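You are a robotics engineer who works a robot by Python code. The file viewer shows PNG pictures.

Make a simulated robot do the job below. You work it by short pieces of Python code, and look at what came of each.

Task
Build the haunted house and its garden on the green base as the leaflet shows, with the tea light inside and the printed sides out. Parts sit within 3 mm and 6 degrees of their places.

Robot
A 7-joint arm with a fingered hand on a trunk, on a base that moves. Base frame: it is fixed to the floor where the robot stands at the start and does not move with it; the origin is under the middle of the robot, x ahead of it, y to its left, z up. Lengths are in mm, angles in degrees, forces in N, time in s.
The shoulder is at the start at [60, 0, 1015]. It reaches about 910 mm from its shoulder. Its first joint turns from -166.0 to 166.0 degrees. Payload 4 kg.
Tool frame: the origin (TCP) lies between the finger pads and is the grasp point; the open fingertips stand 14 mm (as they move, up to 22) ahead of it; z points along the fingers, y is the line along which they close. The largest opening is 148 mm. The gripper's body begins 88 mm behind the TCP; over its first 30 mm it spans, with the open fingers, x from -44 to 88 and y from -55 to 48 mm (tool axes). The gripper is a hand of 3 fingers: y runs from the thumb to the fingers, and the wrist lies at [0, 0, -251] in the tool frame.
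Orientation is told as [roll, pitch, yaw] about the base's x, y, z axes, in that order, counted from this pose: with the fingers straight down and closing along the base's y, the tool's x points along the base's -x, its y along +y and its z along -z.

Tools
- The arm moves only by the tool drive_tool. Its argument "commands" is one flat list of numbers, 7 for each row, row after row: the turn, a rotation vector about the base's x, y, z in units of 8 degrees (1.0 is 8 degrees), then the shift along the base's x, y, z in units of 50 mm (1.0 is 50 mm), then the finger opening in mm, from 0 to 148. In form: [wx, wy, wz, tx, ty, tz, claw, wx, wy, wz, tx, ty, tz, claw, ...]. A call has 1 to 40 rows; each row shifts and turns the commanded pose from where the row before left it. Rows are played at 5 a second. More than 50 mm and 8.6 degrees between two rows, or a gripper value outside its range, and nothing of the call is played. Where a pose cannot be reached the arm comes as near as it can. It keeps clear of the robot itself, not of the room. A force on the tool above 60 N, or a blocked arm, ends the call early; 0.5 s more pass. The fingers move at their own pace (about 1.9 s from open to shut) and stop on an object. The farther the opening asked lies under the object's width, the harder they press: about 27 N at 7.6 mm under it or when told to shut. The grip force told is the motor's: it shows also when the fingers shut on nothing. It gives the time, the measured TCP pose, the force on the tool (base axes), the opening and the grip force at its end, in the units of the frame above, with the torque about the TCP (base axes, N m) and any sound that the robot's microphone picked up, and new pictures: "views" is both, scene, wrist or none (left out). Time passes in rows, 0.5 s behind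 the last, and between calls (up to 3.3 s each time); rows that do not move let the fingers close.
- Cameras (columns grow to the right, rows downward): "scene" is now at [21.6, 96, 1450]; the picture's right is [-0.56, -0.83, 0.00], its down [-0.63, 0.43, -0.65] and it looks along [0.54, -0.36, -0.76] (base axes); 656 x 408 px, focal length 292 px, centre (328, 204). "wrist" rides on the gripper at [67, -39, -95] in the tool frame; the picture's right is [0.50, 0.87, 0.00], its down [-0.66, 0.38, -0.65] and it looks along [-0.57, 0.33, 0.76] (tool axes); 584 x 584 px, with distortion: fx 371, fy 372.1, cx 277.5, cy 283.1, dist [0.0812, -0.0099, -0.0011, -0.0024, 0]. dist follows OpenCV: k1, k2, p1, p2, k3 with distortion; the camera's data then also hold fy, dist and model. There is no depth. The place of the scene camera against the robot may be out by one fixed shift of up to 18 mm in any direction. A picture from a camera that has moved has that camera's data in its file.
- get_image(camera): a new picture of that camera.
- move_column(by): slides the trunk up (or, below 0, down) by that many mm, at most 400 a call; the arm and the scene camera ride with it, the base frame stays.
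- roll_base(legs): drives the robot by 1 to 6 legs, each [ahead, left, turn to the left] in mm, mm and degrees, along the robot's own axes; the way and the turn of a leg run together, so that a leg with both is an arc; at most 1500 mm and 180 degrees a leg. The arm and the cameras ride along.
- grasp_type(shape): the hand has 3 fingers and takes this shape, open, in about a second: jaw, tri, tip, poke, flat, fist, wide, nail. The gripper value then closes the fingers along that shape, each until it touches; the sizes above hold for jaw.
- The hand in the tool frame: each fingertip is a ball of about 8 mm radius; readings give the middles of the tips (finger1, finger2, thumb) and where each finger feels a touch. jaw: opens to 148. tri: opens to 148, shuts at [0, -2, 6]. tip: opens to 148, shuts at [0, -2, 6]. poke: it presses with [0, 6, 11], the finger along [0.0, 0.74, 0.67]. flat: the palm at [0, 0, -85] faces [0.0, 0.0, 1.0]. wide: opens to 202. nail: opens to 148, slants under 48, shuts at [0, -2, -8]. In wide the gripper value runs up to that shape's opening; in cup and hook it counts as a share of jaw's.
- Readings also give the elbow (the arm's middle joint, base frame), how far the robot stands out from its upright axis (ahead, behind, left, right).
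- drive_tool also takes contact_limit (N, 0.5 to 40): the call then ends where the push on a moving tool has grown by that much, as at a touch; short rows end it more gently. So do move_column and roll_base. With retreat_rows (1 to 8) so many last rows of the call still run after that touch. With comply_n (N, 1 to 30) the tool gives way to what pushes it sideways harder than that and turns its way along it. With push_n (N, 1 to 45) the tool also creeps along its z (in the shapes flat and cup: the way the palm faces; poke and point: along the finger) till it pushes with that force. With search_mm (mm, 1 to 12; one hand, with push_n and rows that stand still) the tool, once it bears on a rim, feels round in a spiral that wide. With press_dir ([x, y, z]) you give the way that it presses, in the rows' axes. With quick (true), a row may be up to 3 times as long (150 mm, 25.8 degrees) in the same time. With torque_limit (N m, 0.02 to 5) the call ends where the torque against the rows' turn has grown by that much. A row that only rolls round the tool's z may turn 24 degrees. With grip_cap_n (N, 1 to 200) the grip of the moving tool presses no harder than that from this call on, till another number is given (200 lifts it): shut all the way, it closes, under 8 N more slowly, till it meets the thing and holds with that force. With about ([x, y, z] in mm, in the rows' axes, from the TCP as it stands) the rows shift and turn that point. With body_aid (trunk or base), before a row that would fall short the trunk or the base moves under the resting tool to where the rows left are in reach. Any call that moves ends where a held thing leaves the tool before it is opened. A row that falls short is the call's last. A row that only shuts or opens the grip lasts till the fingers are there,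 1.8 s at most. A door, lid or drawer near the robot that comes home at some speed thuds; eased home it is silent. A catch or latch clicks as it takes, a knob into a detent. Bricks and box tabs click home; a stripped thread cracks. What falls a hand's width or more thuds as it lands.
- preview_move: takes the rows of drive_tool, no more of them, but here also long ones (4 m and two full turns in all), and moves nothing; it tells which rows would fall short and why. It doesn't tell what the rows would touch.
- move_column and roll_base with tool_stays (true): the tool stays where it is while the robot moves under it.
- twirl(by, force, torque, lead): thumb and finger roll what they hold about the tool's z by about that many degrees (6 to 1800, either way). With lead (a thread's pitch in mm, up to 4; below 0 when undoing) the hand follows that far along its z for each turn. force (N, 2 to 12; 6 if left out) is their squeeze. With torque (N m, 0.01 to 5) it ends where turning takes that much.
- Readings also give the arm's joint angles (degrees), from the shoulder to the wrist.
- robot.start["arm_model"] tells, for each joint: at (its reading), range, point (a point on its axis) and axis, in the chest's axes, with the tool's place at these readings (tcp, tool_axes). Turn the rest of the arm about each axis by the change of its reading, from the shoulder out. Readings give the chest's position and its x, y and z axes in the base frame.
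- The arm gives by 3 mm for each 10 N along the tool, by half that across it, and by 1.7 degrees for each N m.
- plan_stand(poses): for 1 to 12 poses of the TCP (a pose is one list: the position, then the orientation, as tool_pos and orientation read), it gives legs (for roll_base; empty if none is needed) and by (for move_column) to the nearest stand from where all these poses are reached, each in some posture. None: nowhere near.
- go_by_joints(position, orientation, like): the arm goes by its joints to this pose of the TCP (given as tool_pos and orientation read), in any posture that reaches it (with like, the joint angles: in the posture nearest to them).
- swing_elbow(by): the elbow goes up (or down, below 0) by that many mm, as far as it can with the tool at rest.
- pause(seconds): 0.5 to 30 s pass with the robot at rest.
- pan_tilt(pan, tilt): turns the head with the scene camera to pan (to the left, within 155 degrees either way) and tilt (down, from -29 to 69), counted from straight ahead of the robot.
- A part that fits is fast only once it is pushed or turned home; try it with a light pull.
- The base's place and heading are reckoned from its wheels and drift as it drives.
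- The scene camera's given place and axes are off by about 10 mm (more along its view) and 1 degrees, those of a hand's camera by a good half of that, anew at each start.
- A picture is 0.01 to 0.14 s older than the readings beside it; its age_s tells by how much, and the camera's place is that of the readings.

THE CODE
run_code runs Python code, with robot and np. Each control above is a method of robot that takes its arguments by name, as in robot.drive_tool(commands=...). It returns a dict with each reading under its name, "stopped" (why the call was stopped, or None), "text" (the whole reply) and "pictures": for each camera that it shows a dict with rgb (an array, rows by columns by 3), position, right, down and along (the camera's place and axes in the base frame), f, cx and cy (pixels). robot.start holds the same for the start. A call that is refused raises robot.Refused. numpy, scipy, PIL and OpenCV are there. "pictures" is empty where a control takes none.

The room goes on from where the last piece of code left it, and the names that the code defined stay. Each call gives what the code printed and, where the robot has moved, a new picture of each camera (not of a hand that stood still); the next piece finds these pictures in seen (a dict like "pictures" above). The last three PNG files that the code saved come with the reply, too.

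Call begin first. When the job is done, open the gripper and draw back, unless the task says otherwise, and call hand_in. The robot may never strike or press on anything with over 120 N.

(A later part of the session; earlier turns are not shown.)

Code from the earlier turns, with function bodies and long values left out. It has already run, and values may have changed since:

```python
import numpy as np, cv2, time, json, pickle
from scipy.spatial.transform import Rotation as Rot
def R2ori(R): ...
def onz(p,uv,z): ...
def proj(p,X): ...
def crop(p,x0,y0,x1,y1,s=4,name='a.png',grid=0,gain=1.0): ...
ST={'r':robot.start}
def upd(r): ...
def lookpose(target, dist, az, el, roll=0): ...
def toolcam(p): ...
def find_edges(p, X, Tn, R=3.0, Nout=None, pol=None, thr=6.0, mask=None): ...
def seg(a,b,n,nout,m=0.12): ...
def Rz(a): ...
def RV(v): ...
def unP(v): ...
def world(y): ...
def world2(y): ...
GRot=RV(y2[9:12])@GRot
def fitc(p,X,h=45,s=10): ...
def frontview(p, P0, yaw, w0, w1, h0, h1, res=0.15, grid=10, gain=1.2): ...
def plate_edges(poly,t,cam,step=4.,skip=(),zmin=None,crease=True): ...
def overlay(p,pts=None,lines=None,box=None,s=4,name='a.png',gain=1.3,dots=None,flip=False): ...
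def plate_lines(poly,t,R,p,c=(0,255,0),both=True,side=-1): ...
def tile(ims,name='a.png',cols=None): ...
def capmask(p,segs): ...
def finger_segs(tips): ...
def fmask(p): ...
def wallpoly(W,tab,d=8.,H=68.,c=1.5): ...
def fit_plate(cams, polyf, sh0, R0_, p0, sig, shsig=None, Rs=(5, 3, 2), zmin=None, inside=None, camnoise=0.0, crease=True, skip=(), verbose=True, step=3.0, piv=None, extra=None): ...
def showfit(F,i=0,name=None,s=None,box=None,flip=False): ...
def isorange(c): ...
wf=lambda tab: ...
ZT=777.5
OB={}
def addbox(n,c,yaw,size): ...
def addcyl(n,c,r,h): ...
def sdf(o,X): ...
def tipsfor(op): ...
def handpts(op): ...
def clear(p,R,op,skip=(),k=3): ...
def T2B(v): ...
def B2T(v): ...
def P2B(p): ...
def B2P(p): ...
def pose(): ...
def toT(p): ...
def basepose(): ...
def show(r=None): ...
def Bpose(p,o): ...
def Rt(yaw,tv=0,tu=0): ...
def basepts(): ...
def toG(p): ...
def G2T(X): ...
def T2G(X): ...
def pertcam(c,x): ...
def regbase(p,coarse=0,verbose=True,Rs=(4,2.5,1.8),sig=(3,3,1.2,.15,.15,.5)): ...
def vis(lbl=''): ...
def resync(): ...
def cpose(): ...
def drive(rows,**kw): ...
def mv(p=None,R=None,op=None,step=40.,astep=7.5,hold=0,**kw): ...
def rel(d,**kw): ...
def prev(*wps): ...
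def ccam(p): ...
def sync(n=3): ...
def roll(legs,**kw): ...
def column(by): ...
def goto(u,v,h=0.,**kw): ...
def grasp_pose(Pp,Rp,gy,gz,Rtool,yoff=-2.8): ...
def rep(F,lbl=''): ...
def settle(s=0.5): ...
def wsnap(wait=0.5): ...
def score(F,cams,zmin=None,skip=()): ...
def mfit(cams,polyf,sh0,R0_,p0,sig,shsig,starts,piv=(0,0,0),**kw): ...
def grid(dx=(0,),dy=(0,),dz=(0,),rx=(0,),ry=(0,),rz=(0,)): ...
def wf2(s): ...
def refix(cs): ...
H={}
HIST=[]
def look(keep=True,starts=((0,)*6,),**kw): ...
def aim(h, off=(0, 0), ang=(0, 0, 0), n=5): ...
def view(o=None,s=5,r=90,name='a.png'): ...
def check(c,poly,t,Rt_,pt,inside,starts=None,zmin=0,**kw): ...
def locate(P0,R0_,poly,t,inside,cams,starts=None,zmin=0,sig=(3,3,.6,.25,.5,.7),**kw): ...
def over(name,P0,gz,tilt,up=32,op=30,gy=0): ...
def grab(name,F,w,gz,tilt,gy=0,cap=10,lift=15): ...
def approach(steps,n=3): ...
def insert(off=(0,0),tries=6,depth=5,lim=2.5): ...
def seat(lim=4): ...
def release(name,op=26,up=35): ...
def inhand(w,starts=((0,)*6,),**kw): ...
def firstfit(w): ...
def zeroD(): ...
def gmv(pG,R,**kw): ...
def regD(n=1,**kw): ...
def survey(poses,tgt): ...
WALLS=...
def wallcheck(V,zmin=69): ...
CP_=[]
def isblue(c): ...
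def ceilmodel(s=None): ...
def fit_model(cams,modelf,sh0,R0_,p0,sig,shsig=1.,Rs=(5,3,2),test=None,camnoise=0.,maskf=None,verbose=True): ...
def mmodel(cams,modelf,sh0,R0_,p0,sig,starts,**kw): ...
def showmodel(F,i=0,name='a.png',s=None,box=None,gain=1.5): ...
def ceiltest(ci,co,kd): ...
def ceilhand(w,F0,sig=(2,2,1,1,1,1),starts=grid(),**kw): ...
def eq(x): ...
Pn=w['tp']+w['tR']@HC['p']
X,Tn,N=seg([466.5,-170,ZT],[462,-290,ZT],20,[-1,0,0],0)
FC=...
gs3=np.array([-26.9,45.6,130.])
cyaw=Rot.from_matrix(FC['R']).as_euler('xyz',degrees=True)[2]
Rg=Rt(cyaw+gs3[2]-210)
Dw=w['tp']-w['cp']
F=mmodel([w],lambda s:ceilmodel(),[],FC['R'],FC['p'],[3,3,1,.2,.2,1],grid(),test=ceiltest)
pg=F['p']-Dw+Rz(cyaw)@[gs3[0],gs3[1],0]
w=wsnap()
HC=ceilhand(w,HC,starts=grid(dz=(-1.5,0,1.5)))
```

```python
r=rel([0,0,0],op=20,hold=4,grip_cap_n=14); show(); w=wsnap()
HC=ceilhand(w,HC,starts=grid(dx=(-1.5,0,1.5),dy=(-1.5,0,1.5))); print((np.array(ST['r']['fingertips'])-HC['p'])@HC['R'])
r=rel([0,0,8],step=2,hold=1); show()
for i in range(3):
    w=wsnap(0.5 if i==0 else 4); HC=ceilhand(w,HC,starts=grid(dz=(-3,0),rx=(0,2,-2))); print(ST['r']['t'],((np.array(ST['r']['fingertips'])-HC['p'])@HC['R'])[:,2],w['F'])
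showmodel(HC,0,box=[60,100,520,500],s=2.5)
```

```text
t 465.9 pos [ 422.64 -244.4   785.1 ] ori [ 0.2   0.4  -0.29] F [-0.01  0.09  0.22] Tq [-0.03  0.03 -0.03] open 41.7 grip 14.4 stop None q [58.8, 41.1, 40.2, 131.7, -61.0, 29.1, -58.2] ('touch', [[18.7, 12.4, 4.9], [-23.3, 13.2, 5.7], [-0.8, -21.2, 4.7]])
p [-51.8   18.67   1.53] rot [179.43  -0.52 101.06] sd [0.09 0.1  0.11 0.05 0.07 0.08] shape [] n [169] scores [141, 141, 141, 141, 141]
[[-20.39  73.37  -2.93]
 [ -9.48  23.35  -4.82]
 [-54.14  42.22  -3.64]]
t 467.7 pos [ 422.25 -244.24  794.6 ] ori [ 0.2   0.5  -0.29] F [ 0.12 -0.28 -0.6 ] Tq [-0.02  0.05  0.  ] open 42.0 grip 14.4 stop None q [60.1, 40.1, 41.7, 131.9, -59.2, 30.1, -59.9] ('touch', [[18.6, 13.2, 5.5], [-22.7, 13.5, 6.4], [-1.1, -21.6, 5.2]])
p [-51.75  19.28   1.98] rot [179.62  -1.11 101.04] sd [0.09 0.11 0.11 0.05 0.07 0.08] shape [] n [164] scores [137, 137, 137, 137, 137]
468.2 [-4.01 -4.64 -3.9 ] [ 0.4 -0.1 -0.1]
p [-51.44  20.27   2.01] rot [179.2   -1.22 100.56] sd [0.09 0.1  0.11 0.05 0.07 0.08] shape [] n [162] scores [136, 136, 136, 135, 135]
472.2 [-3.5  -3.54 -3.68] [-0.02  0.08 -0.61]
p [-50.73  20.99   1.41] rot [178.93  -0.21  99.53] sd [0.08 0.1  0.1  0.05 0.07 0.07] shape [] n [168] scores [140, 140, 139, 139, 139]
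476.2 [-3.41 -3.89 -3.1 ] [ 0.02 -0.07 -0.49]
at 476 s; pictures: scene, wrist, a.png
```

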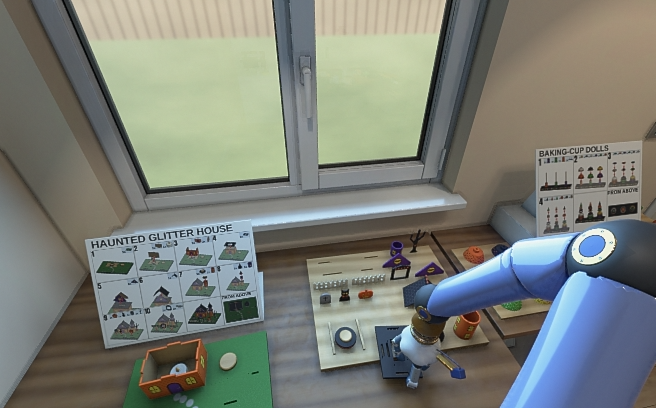

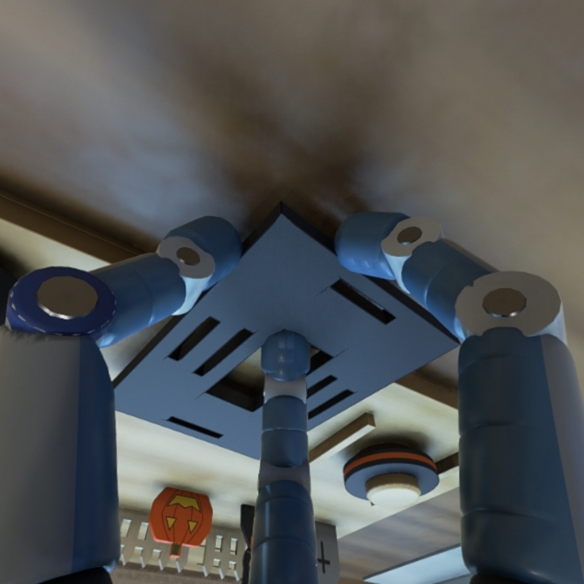

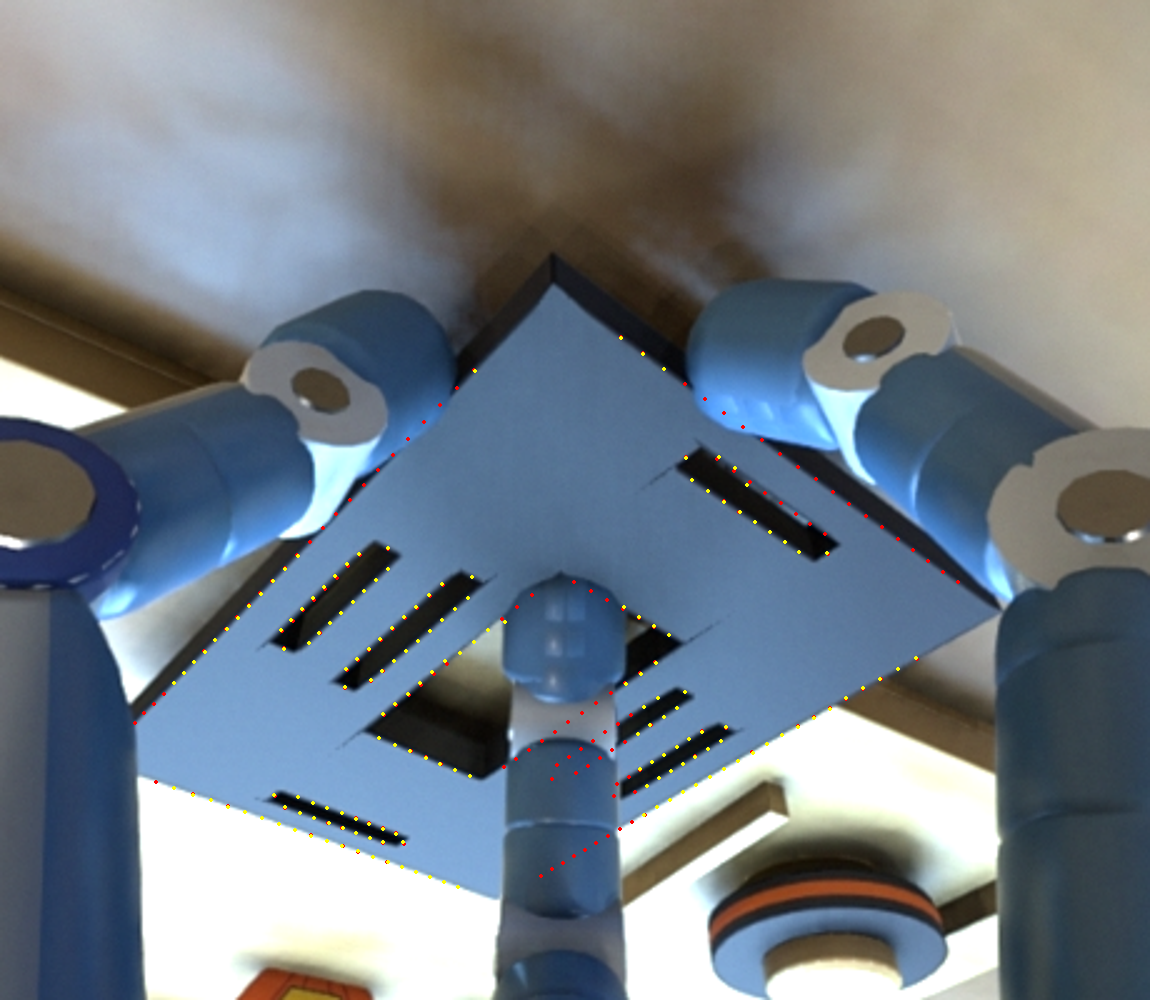

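```python
for i in range(5):
    w=wsnap(2); HC=ceilhand(w,HC,starts=grid()); print(ST['r']['t'],((np.array(ST['r']['fingertips'])-HC['p'])@HC['R']).ravel(),ST['r']['finger_force'])
rel([0,0,0],hold=2,grip_cap_n=8)
for i in range(4):
    w=wsnap(2); HC=ceilhand(w,HC,starts=grid()); print(ST['r']['t'],((np.array(ST['r']['fingertips'])-HC['p'])@HC['R']).ravel(),ST['r']['finger_force'])
```

```text
p [-50.81  20.84   1.48] rot [178.97  -0.23  99.63] sd [0.08 0.1  0.1  0.05 0.07 0.07] shape [] n [166] scores [139]
478.2 [-19.39  72.36  -3.4   -8.81  23.13  -3.84 -55.06  42.26  -3.08] 13.2
p [-50.83  20.86   1.49] rot [178.96  -0.26  99.62] sd [0.08 0.1  0.1  0.05 0.07 0.07] shape [] n [166] scores [139]
480.2 [-19.39  72.38  -3.38  -8.82  23.15  -3.83 -55.07  42.28  -3.09] 14.7
p [-50.83  20.93   1.55] rot [178.87  -0.89  99.64] sd [0.08 0.1  0.1  0.05 0.07 0.07] shape [] n [168] scores [141]
482.2 [-19.44  72.36  -3.43  -8.86  23.14  -3.83 -55.12  42.26  -3.57] 14.1
p [-50.94  20.26   1.32] rot [178.83  -0.26  99.97] sd [0.08 0.1  0.1  0.05 0.07 0.07] shape [] n [163] scores [137]
484.2 [-19.27  72.48  -3.38  -8.39  23.32  -3.94 -54.76  42.16  -3.16] 14.0
p [-50.94  20.26   1.33] rot [178.82  -0.27  99.97] sd [0.08 0.1  0.1  0.05 0.07 0.07] shape [] n [163] scores [137]
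486.2 [-19.26  72.48  -3.38  -8.39  23.32  -3.93 -54.76  42.17  -3.17] 14.1
p [-51.35  19.66   1.92] rot [179.25  -0.45 100.25] sd [0.08 0.1  0.1  0.05 0.07 0.07] shape [] n [170] scores [142]
489.3 [-19.09  72.86  -3.38  -8.8   22.69  -3.65 -55.31  42.1   -1.87] 8.3
p [-51.35  19.66   1.92] rot [179.25  -0.46 100.26] sd [0.08 0.1  0.1  0.05 0.07 0.07] shape [] n [170] scores [142]
491.3 [-19.1   72.85  -3.38  -8.8   22.68  -3.66 -55.32  42.09  -1.87] 8.1
p [-51.37  19.7    1.94] rot [179.27  -0.35 100.28] sd [0.08 0.1  0.1  0.05 0.07 0.07] shape [] n [170] scores [142]
493.3 [-19.18  72.87  -3.35  -8.86  22.7   -3.62 -55.38  42.09  -1.76] 8.4
p [-51.38  19.73   1.93] rot [179.31  -0.22 100.3 ] sd [0.08 0.1  0.1  0.05 0.07 0.07] shape [] n [170] scores [142]
495.3 [-19.24  72.86  -3.36  -8.9   22.7   -3.62 -55.43  42.07  -1.67] 7.9
at 495 s; pictures: scene, wrist
```

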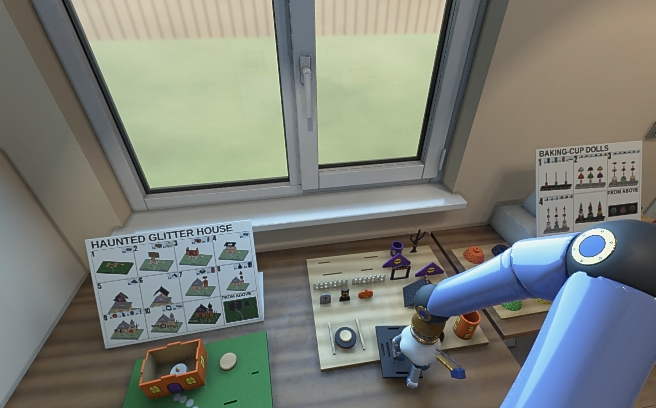

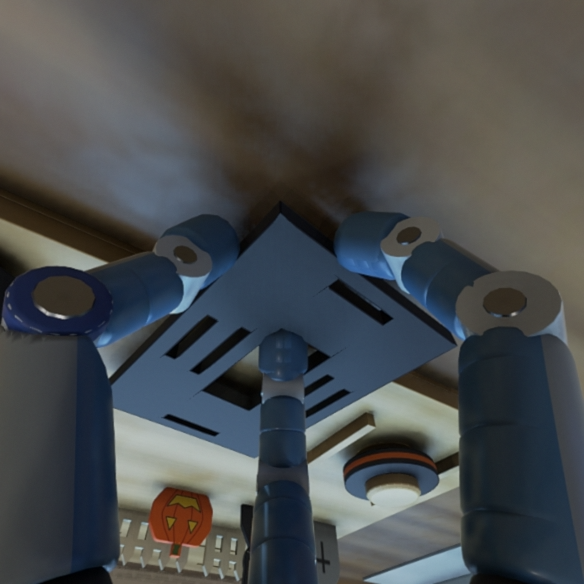

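```python
h17=r'''
def mlook(keep=True,starts=((0,)*6,),quiet=False):
    w=wsnap(); c=regbase(w,verbose=False); tc=toolcam(w); out=[]
    for st in starts:
        st=np.array(st,float); out.append(fit_model([tc],H['model'],[],H['R']@RV(st[3:]),H['p']+H['R']@st[:3],H.get('sig',[1.5,1.5,.7,.7,.7,1]),test=H['test'],verbose=False,Rs=H.get('Rs',(5,3,2))))
    F=max(out,key=lambda F:F['score'])
    if keep: H['R'],H['p']=F['R'],F['p']
    Rp=c['tR']@F['R']; pp=c['tp']+c['tR']@F['p']; Rt_,pt=H['Rt'],H['pt']
    tab=Rt_.T@(pp+Rp@[0,0,-H['d']]-pt); ang=Rot.from_matrix(Rt_.T@Rp).as_rotvec(degrees=True)
    o=dict(w=w,c=c,F=F,tab=tab,ang=ang,D=c['tp']-T2G(w['cp']),dR=c['tR']@(GRot.T@w['cR']).T,Rp=Rp,pp=pp)
    if keep: HIST.append(o)
    print('pos',tab,'ang',ang,'D',o['D'],'hand',F['p'],Rot.from_matrix(F['R']).as_euler('xyz',degrees=True),'sc %d'%F['score'],'nb',len(c['E']),'sd',c['sd'][:2],'F',w['F']); H['last']=o; return o
'''
open('h17.py','w').write(h17); exec(h17)
H.clear(); HIST.clear(); OB.pop('ceil')
H.update(model=lambda s:ceilmodel(),test=ceiltest,R=HC['R'],p=HC['p'],Rt=np.eye(3),pt=np.array([48,48,77.]),d=6)
rel([0,0,110],step=12,grip_cap_n=12)
Rd=H['Rt']@H['R'].T; pd=np.array([48,48,125.])-Rd@H['p']; print(pd,R2ori(Rd),prev((G2T(pd),GRot@Rd)))
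r=gmv(pd,Rd,step=20,astep=4,hold=1); show()
o=mlook(starts=grid(dy=(-1.5,0,1.5),rz=(-1,1))); print(((np.array(ST['r']['fingertips'])-H['p'])@H['R'])[:,2])
def cview(o=None,s=2,box=[0,0,584,584]):
    o=o or H['last']; L=[]
    for n,(poly,Rw,pw) in WALLS.items(): L+=plate_lines(poly[8:],3.9,Rw,np.array(pw,float))
    overlay(o['c'],lines=L,dots=[(o['c']['E'],(255,255,0)),(o['F']['E'][0][0],(255,0,255))],box=box,s=s)
cview()
```

```text
[ 19.4   95.   127.39] [  0.34   0.64 -79.7 ] every row is in reach
t 504.7 pos [489.74 358.87 905.2 ] ori [  0.3    1.3  -76.29] F [-0.02 -0.22 -0.4 ] Tq [ 0.02 -0.01 -0.02] open 41.8 grip 12.3 stop None q [-34.3, 56.6, 35.3, 61.8, -30.3, 68.8, 53.2] ('touch', [[18.9, 13.0, 5.8], [-22.3, 15.7, 6.5], [-1.3, -19.7, 4.9]])
pos [ 2.4  -1.52 39.97] ang [0.77 0.61 0.4 ] D [ 1.54 -1.79 -1.22] hand [-51.46  20.51   2.05] [179.29  -0.72 100.09] sc 122 nb 180 sd [0.28 0.33] F [-0.23 -0.06 -0.68]
[-3.4  -3.46 -3.82]
at 505 s; pictures: scene, wrist, a.png
```

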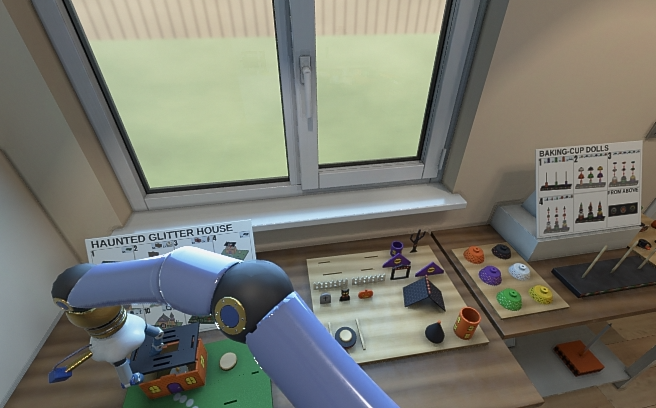

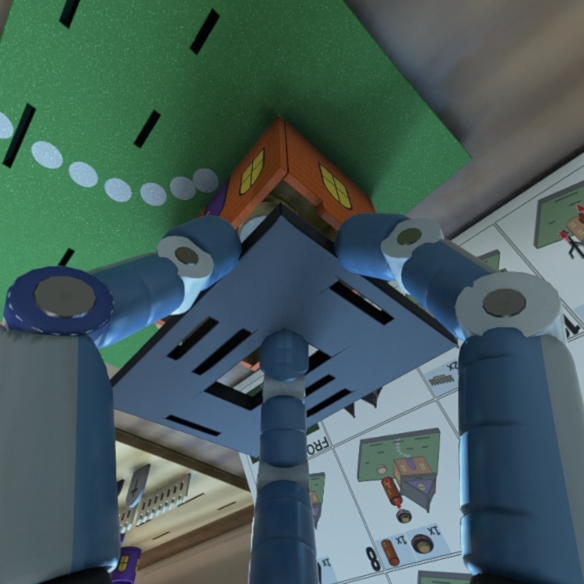

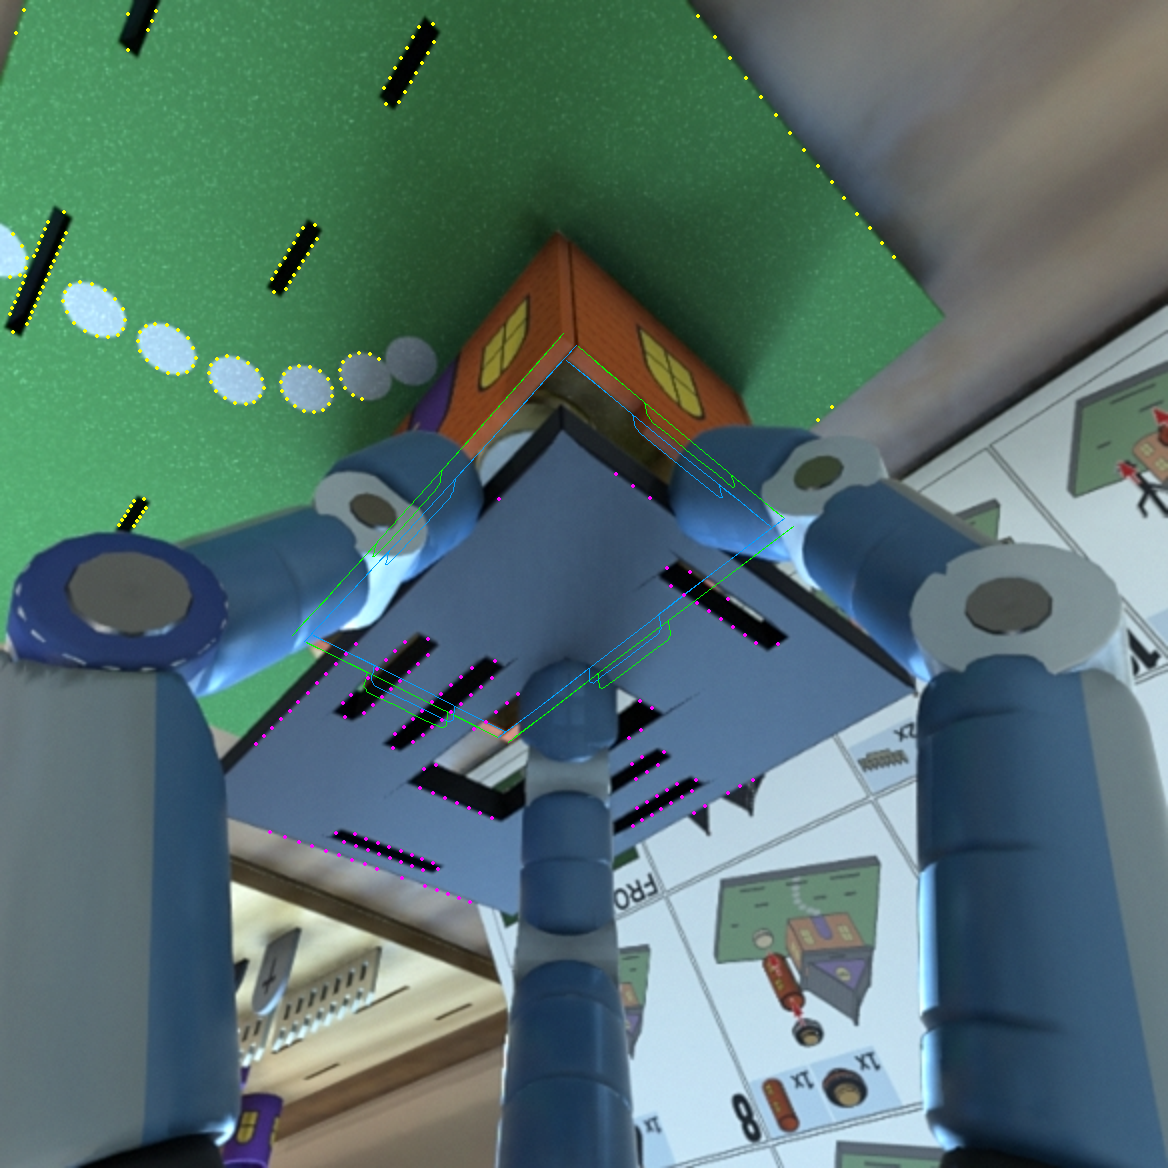

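```python
for h in (10,3,2):
    r=mv(*aim(h,n=3),step=8,hold=1,contact_limit=2); o=mlook()
    if r['stopped']: break
p,R=aim(-3,n=3); mv([p[0],p[1],cpose()[0][2]],R,step=3); r=mv(p,step=1,contact_limit=2); print(r['stopped']); o=mlook(starts=grid(dz=(0,2),rx=(0,2,-2))); cview(box=[80,130,500,480],s=3)
```

```text
pos [0.6  1.95 9.95] ang [-0.44  0.65 -0.14] D [ 2.28  0.26 -1.46] hand [-51.44  20.54   2.12] [179.24  -1.24 100.1 ] sc 124 nb 138 sd [0.25 0.24] F [-0.03  0.23 -0.34]
pos [-0.35  0.18  3.02] ang [-0.03 -0.04 -0.14] D [ 1.67 -0.55 -1.41] hand [-51.41  20.52   2.09] [179.28  -1.22 100.13] sc 130 nb 131 sd [0.25 0.24] F [ 0.01 -0.33 -0.48]
pos [-0.14  0.51  2.39] ang [-0.15  0.13 -0.12] D [ 1.83 -0.13 -1.11] hand [-51.38  20.52   1.98] [179.15  -1.37 100.1 ] sc 130 nb 129 sd [0.25 0.24] F [-0.27 -0.13 -0.28]
None
pos [ 0.4  -0.58 -0.26] ang [-2.45  0.02 -0.27] D [ 2.77 -0.74 -0.54] hand [-50.95  20.31   0.23] [177.03  -1.23 100.23] sc 132 nb 129 sd [0.24 0.23] F [-0.52 -0.26  0.25]
at 514 s; pictures: scene, wrist, a.png
```

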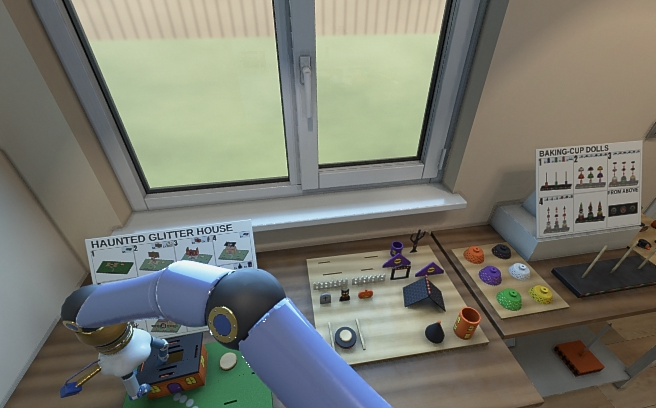

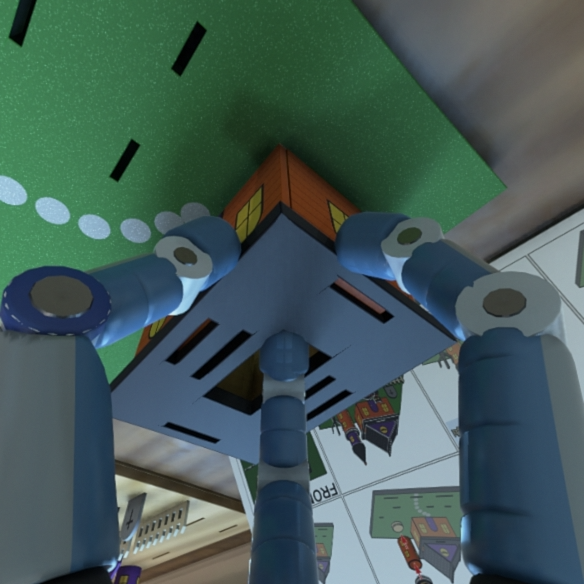

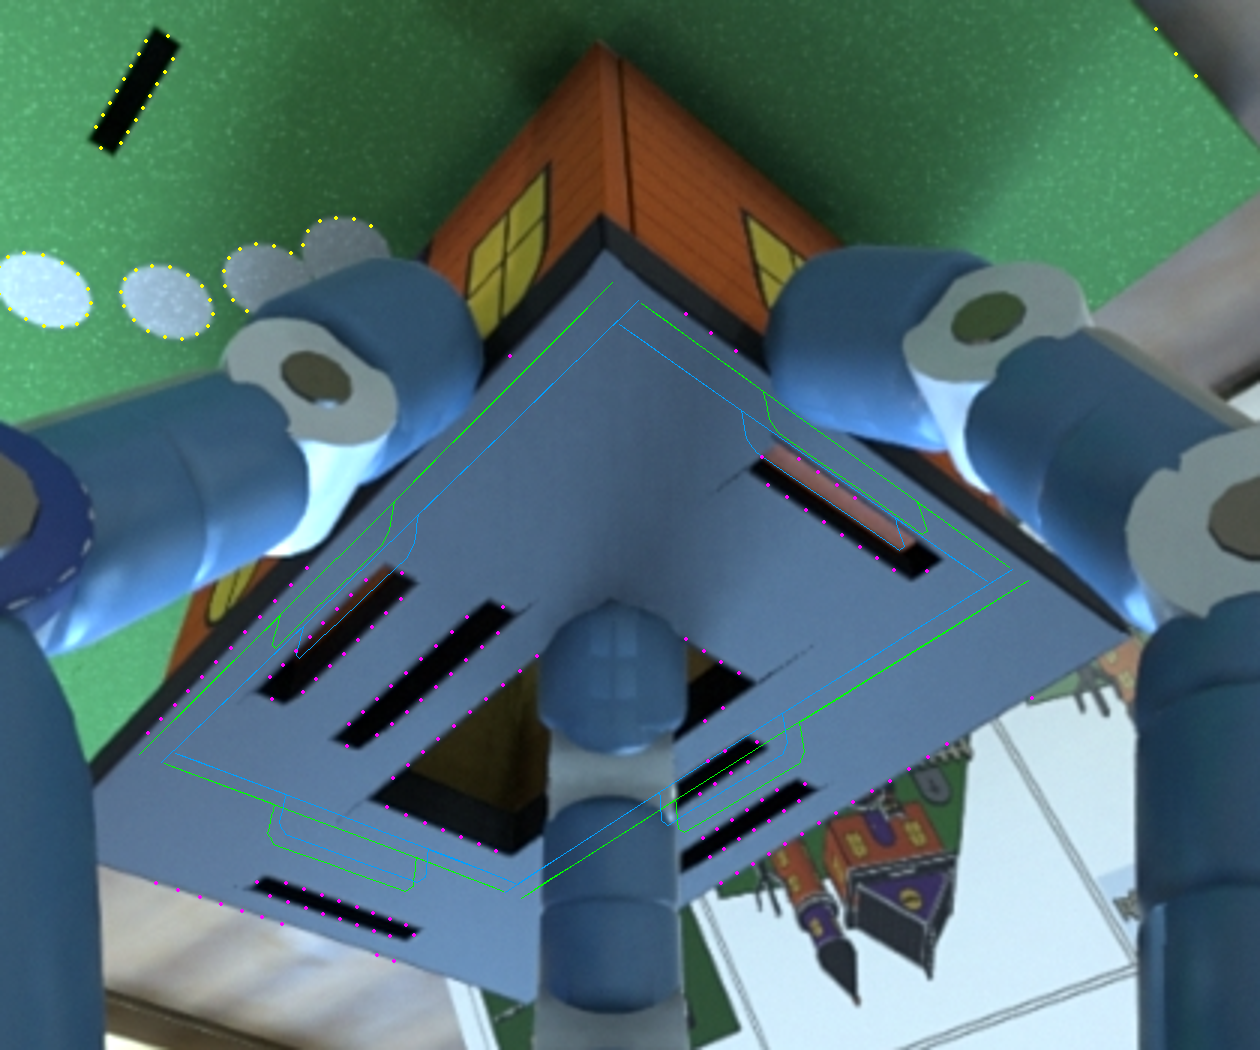

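```python
rel([0,0,4],step=2,hold=1); o=mlook()
mv(*aim(2.5,(-0.2,0),n=4),step=3,hold=1); o=mlook()
p,R=aim(-2.5,(-0.2,0),n=4); mv([p[0],p[1],cpose()[0][2]],R,step=3); r=mv(p,step=1,contact_limit=2); print(r['stopped']); o=mlook(starts=grid(dz=(0,2),rx=(0,2,-2))); cview(box=[80,130,500,480],s=3)
print(((np.array(ST['r']['fingertips'])-H['p'])@H['R'])[:,2])
```

```text
pos [0.11 0.42 2.03] ang [-0.23 -0.75  0.67] D [ 1.77 -0.3  -0.84] hand [-50.93  20.51   1.22] [178.71  -0.55  99.77] sc 131 nb 130 sd [0.24 0.24] F [ 0.03  0.03 -0.74]
pos [-0.61 -0.35  2.72] ang [-0.12 -0.28  0.2 ] D [ 1.41 -0.8  -0.92] hand [-50.98  20.52   1.27] [178.69  -0.52  99.74] sc 130 nb 132 sd [0.25 0.24] F [-0.06 -0.35 -0.31]
None
pos [ 0.13 -0.41 -2.86] ang [ 0.   -0.11  0.27] D [ 2.22 -1.14 -1.45] hand [-50.82  20.42   1.16] [178.72  -0.63  99.66] sc 130 nb 130 sd [0.23 0.22] F [-0.03 -0.28 -0.81]
[-3.53 -4.01 -4.19]
at 519 s; pictures: scene, wrist, a.png
```

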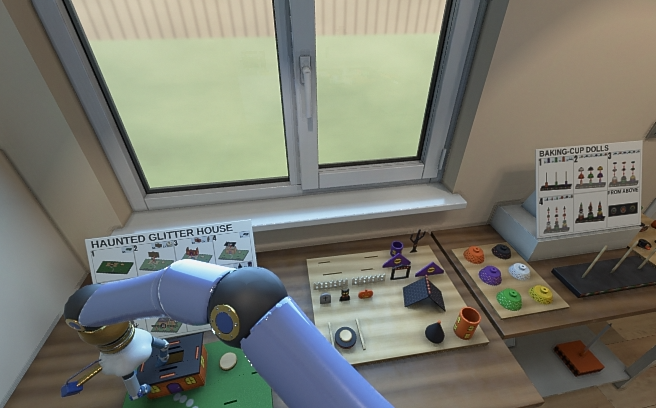

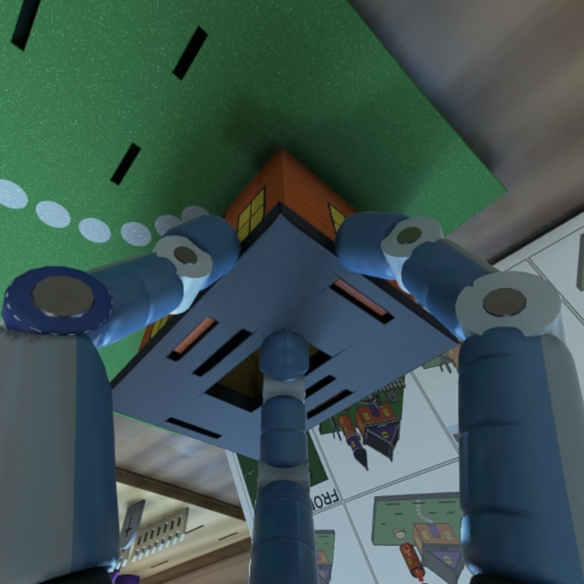

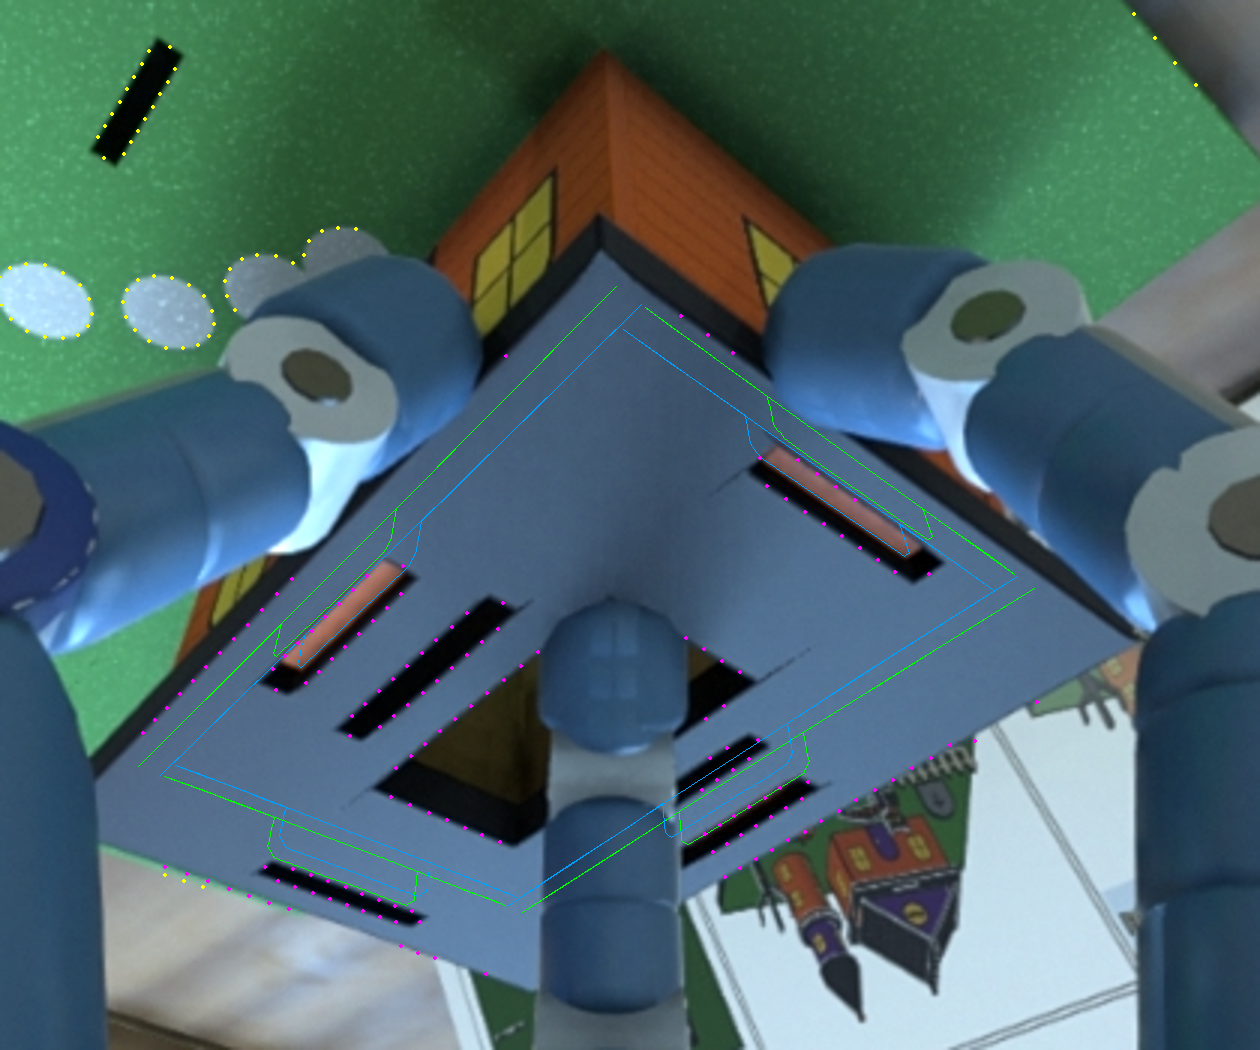

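```python
r=rel([0,0,-5],step=1,contact_limit=2.5); print(r['stopped']); o=mlook(starts=grid(dz=(0,1.5)))
if o['tab'][2]<-6:
    rel([0,0,0],op=53,hold=3); o=mlook(keep=False,starts=grid(dz=(0,1))); rel([0,0,25],step=4); zeroD(); rel([0,0,40],op=110)
    addbox('hceil',G2T([48,48,70]),3.22,[96,134,7])
    V=survey([(280,-45,65),(280,30,60)],[25,40,60])
    FCe=mmodel(V,lambda s:ceilmodel(),[],np.eye(3),np.array([48,48,76.]),[2,2,2,1,1,1],grid(),test=ceiltest); showmodel(FCe,1)
```

```text
stopped in row 5: the force on the tool changed by as much as was asked; the commanded pose now lies on the row's line, as far along as the tool got
pos [-0.35  0.06 -5.46] ang [-0.25 -0.14  0.03] D [ 1.46 -0.28 -1.12] hand [-51.21  20.67   1.07] [178.53  -0.68  99.87] sc 100 nb 129 sd [0.22 0.18] F [ 0.4  -0.61  1.4 ]
at 522 s; pictures: scene, wrist
```

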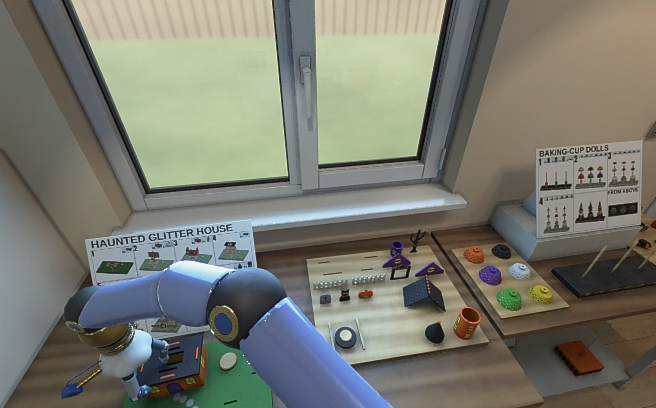

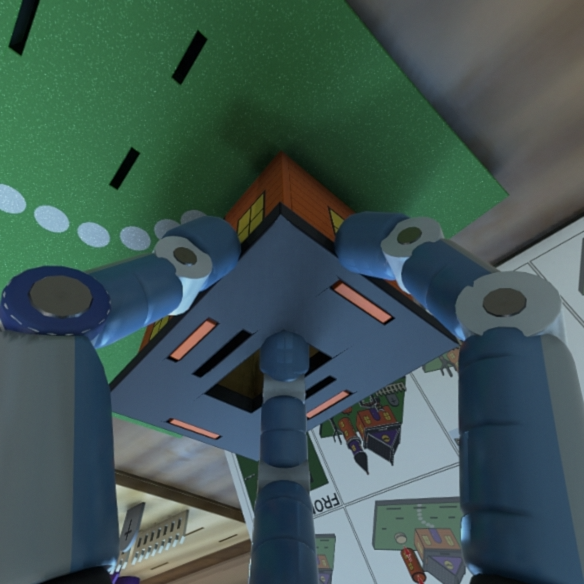

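```python
rel([0,0,0],op=53,hold=3); o=mlook(keep=False,starts=grid(dz=(0,1))); rel([0,0,25],step=4); zeroD(); rel([0,0,40],op=110)
addbox('hceil',G2T([48,48,70]),3.22,[96,134,7])
V=survey([(280,-45,65),(280,30,60),(260,10,25)],[25,40,70])
FCe=mmodel(V,lambda s:ceilmodel(),[],np.eye(3),np.array([48,48,77.]),[2,2,2,1,1,1],grid(),test=ceiltest); showmodel(FCe,1)
u,v=proj(V[-1],[20,48,60]).astype(int); crop(V[-1],u-140,v-90,u+140,v+90,5,None,gain=1.6).rotate(180).save('b.png')
```

```text
pos [-0.07  0.12 -5.54] ang [-0.24  0.11 -0.02] D [ 1.41 -0.05 -1.42] hand [-51.45  20.96   0.84] [178.57  -0.86  99.96] sc 134 nb 107 sd [0.27 0.2 ] F [0.21 0.11 0.09]
reg [ 0.53 -0.22  0.98  0.04 -0.02  0.04] sd [0.52 0.29 0.18 0.05 0.09 0.02] n [125, 77, 0, 84] med 0.07
D [ 1.12 -1.14  1.03]
reg [-0.99 -0.41 -0.05 -0.02 -0.22  0.06] sd [0.45 0.26 0.16 0.04 0.08 0.01] n [160, 86, 0, 90] med 0.08
D [-0.13  0.83  2.29]
reg [ 0.59 -0.56 -0.19  0.12 -0.03 -0.  ] sd [0.09 0.14 0.18 0.03 0.04 0.02] n [144, 84, 0, 51] med 0.08
D [-0.56 -0.98 -0.72]
p [47.52 48.85 77.97] rot [0.24 0.01 0.22] sd [0.03 0.03 0.03 0.06 0.04 0.06] shape [] n [214, 232, 195] scores [456]
at 534 s; pictures: scene, wrist, a.png, b.png
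```

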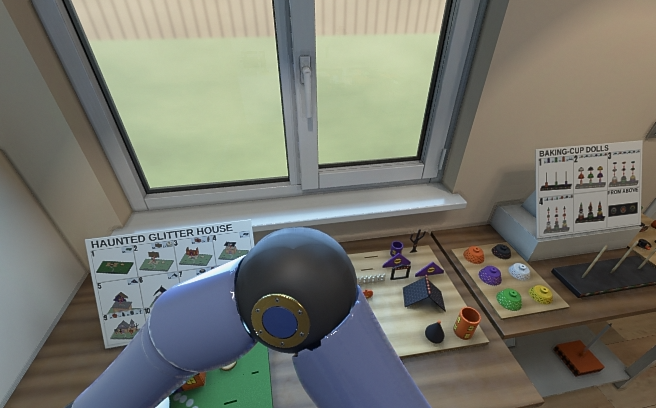

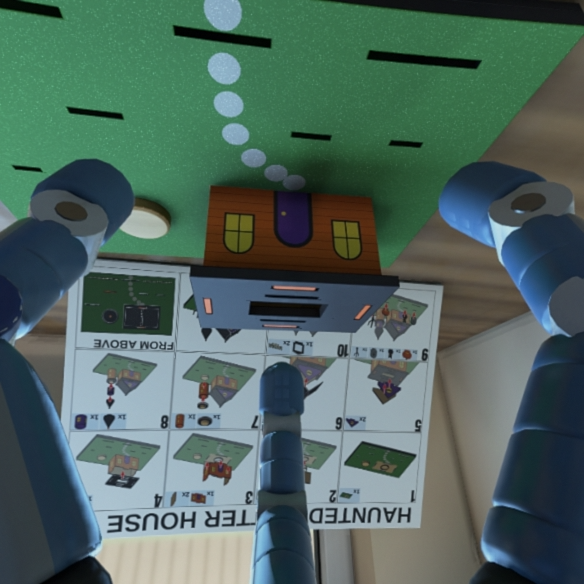

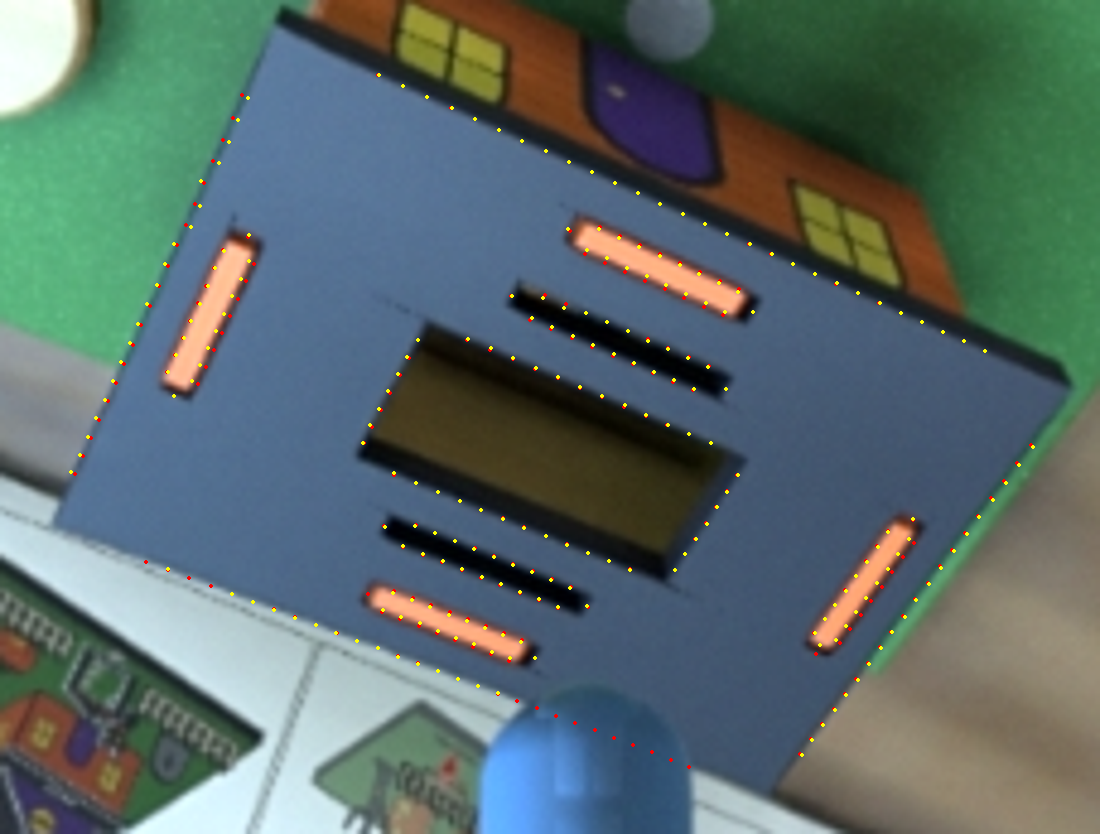

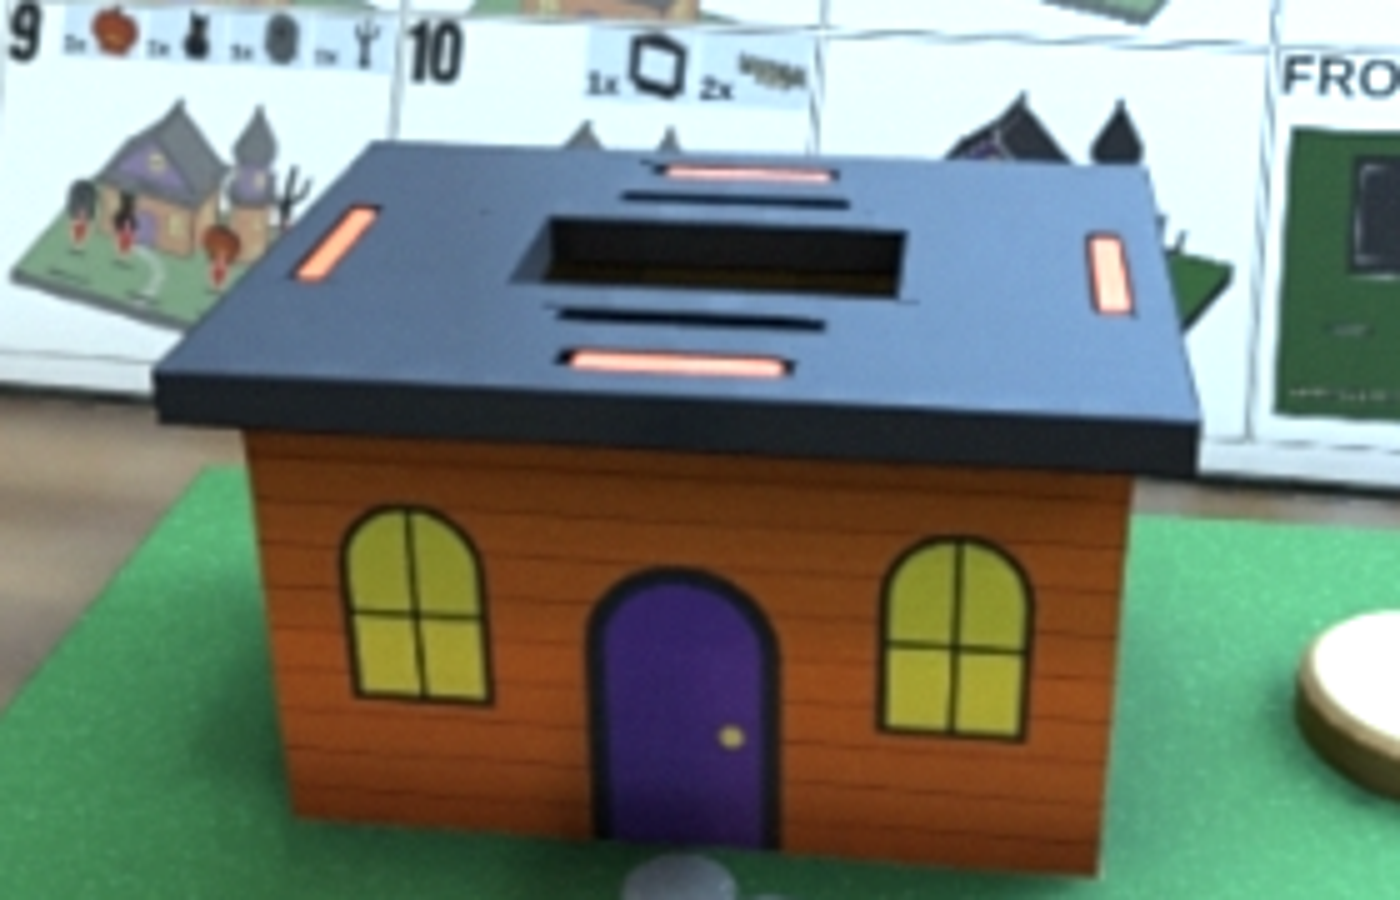

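```python
mv([430,200,990],Rt(-40),op=148); mv([520,-200,990],Rt(-50)); show(); print(ST['r']['elbow'])
GP=[]
for tgt,dist,az,el in [([720,-380,805],290,-35,45),([730,-360,805],300,-10,48),([640,-375,810],280,-70,40),([630,-375,810],290,-15,60)]:
    p,R=lookpose(tgt,dist,az,el); t=prev((p,R)); cl=clear(p,R,148); print(t[:30],cl)
    if t.startswith('every') and cl[0][0]>12: mv(p,R); GP.append(wsnap())
tile([crop(g['rgb'][::-1,::-1],60,100,520,500,1.9,None,gain=1.3) for g in GP],cols=2)
```

```text
t 538.3 pos [ 520.35 -198.63  992.  ] ori [ -0.3    0.2  -49.69] F [-0.26  0.11  0.2 ] Tq [ 0.01 -0.03 -0.01] open 146.2 grip 0.1 stop None q [48.1, 20.0, 43.6, 108.0, -16.1, 58.6, -38.0]
[133.1, -274.8, 1380.9]
every row is in reach [(56.3, 'roof'), (67.8, 'gate'), (74.1, 'cone')]
every row is in reach [(64.6, 'roof'), (76.3, 'gate'), (77.5, 'tubeO')]
every row is in reach [(53.0, 'roof'), (72.2, 'pump'), (79.5, 'cat')]
every row is in reach [(66.3, 'roof'), (85.4, 'tubeO'), (101.9, 'gate')]
at 547 s; pictures: scene, wrist, a.png
```

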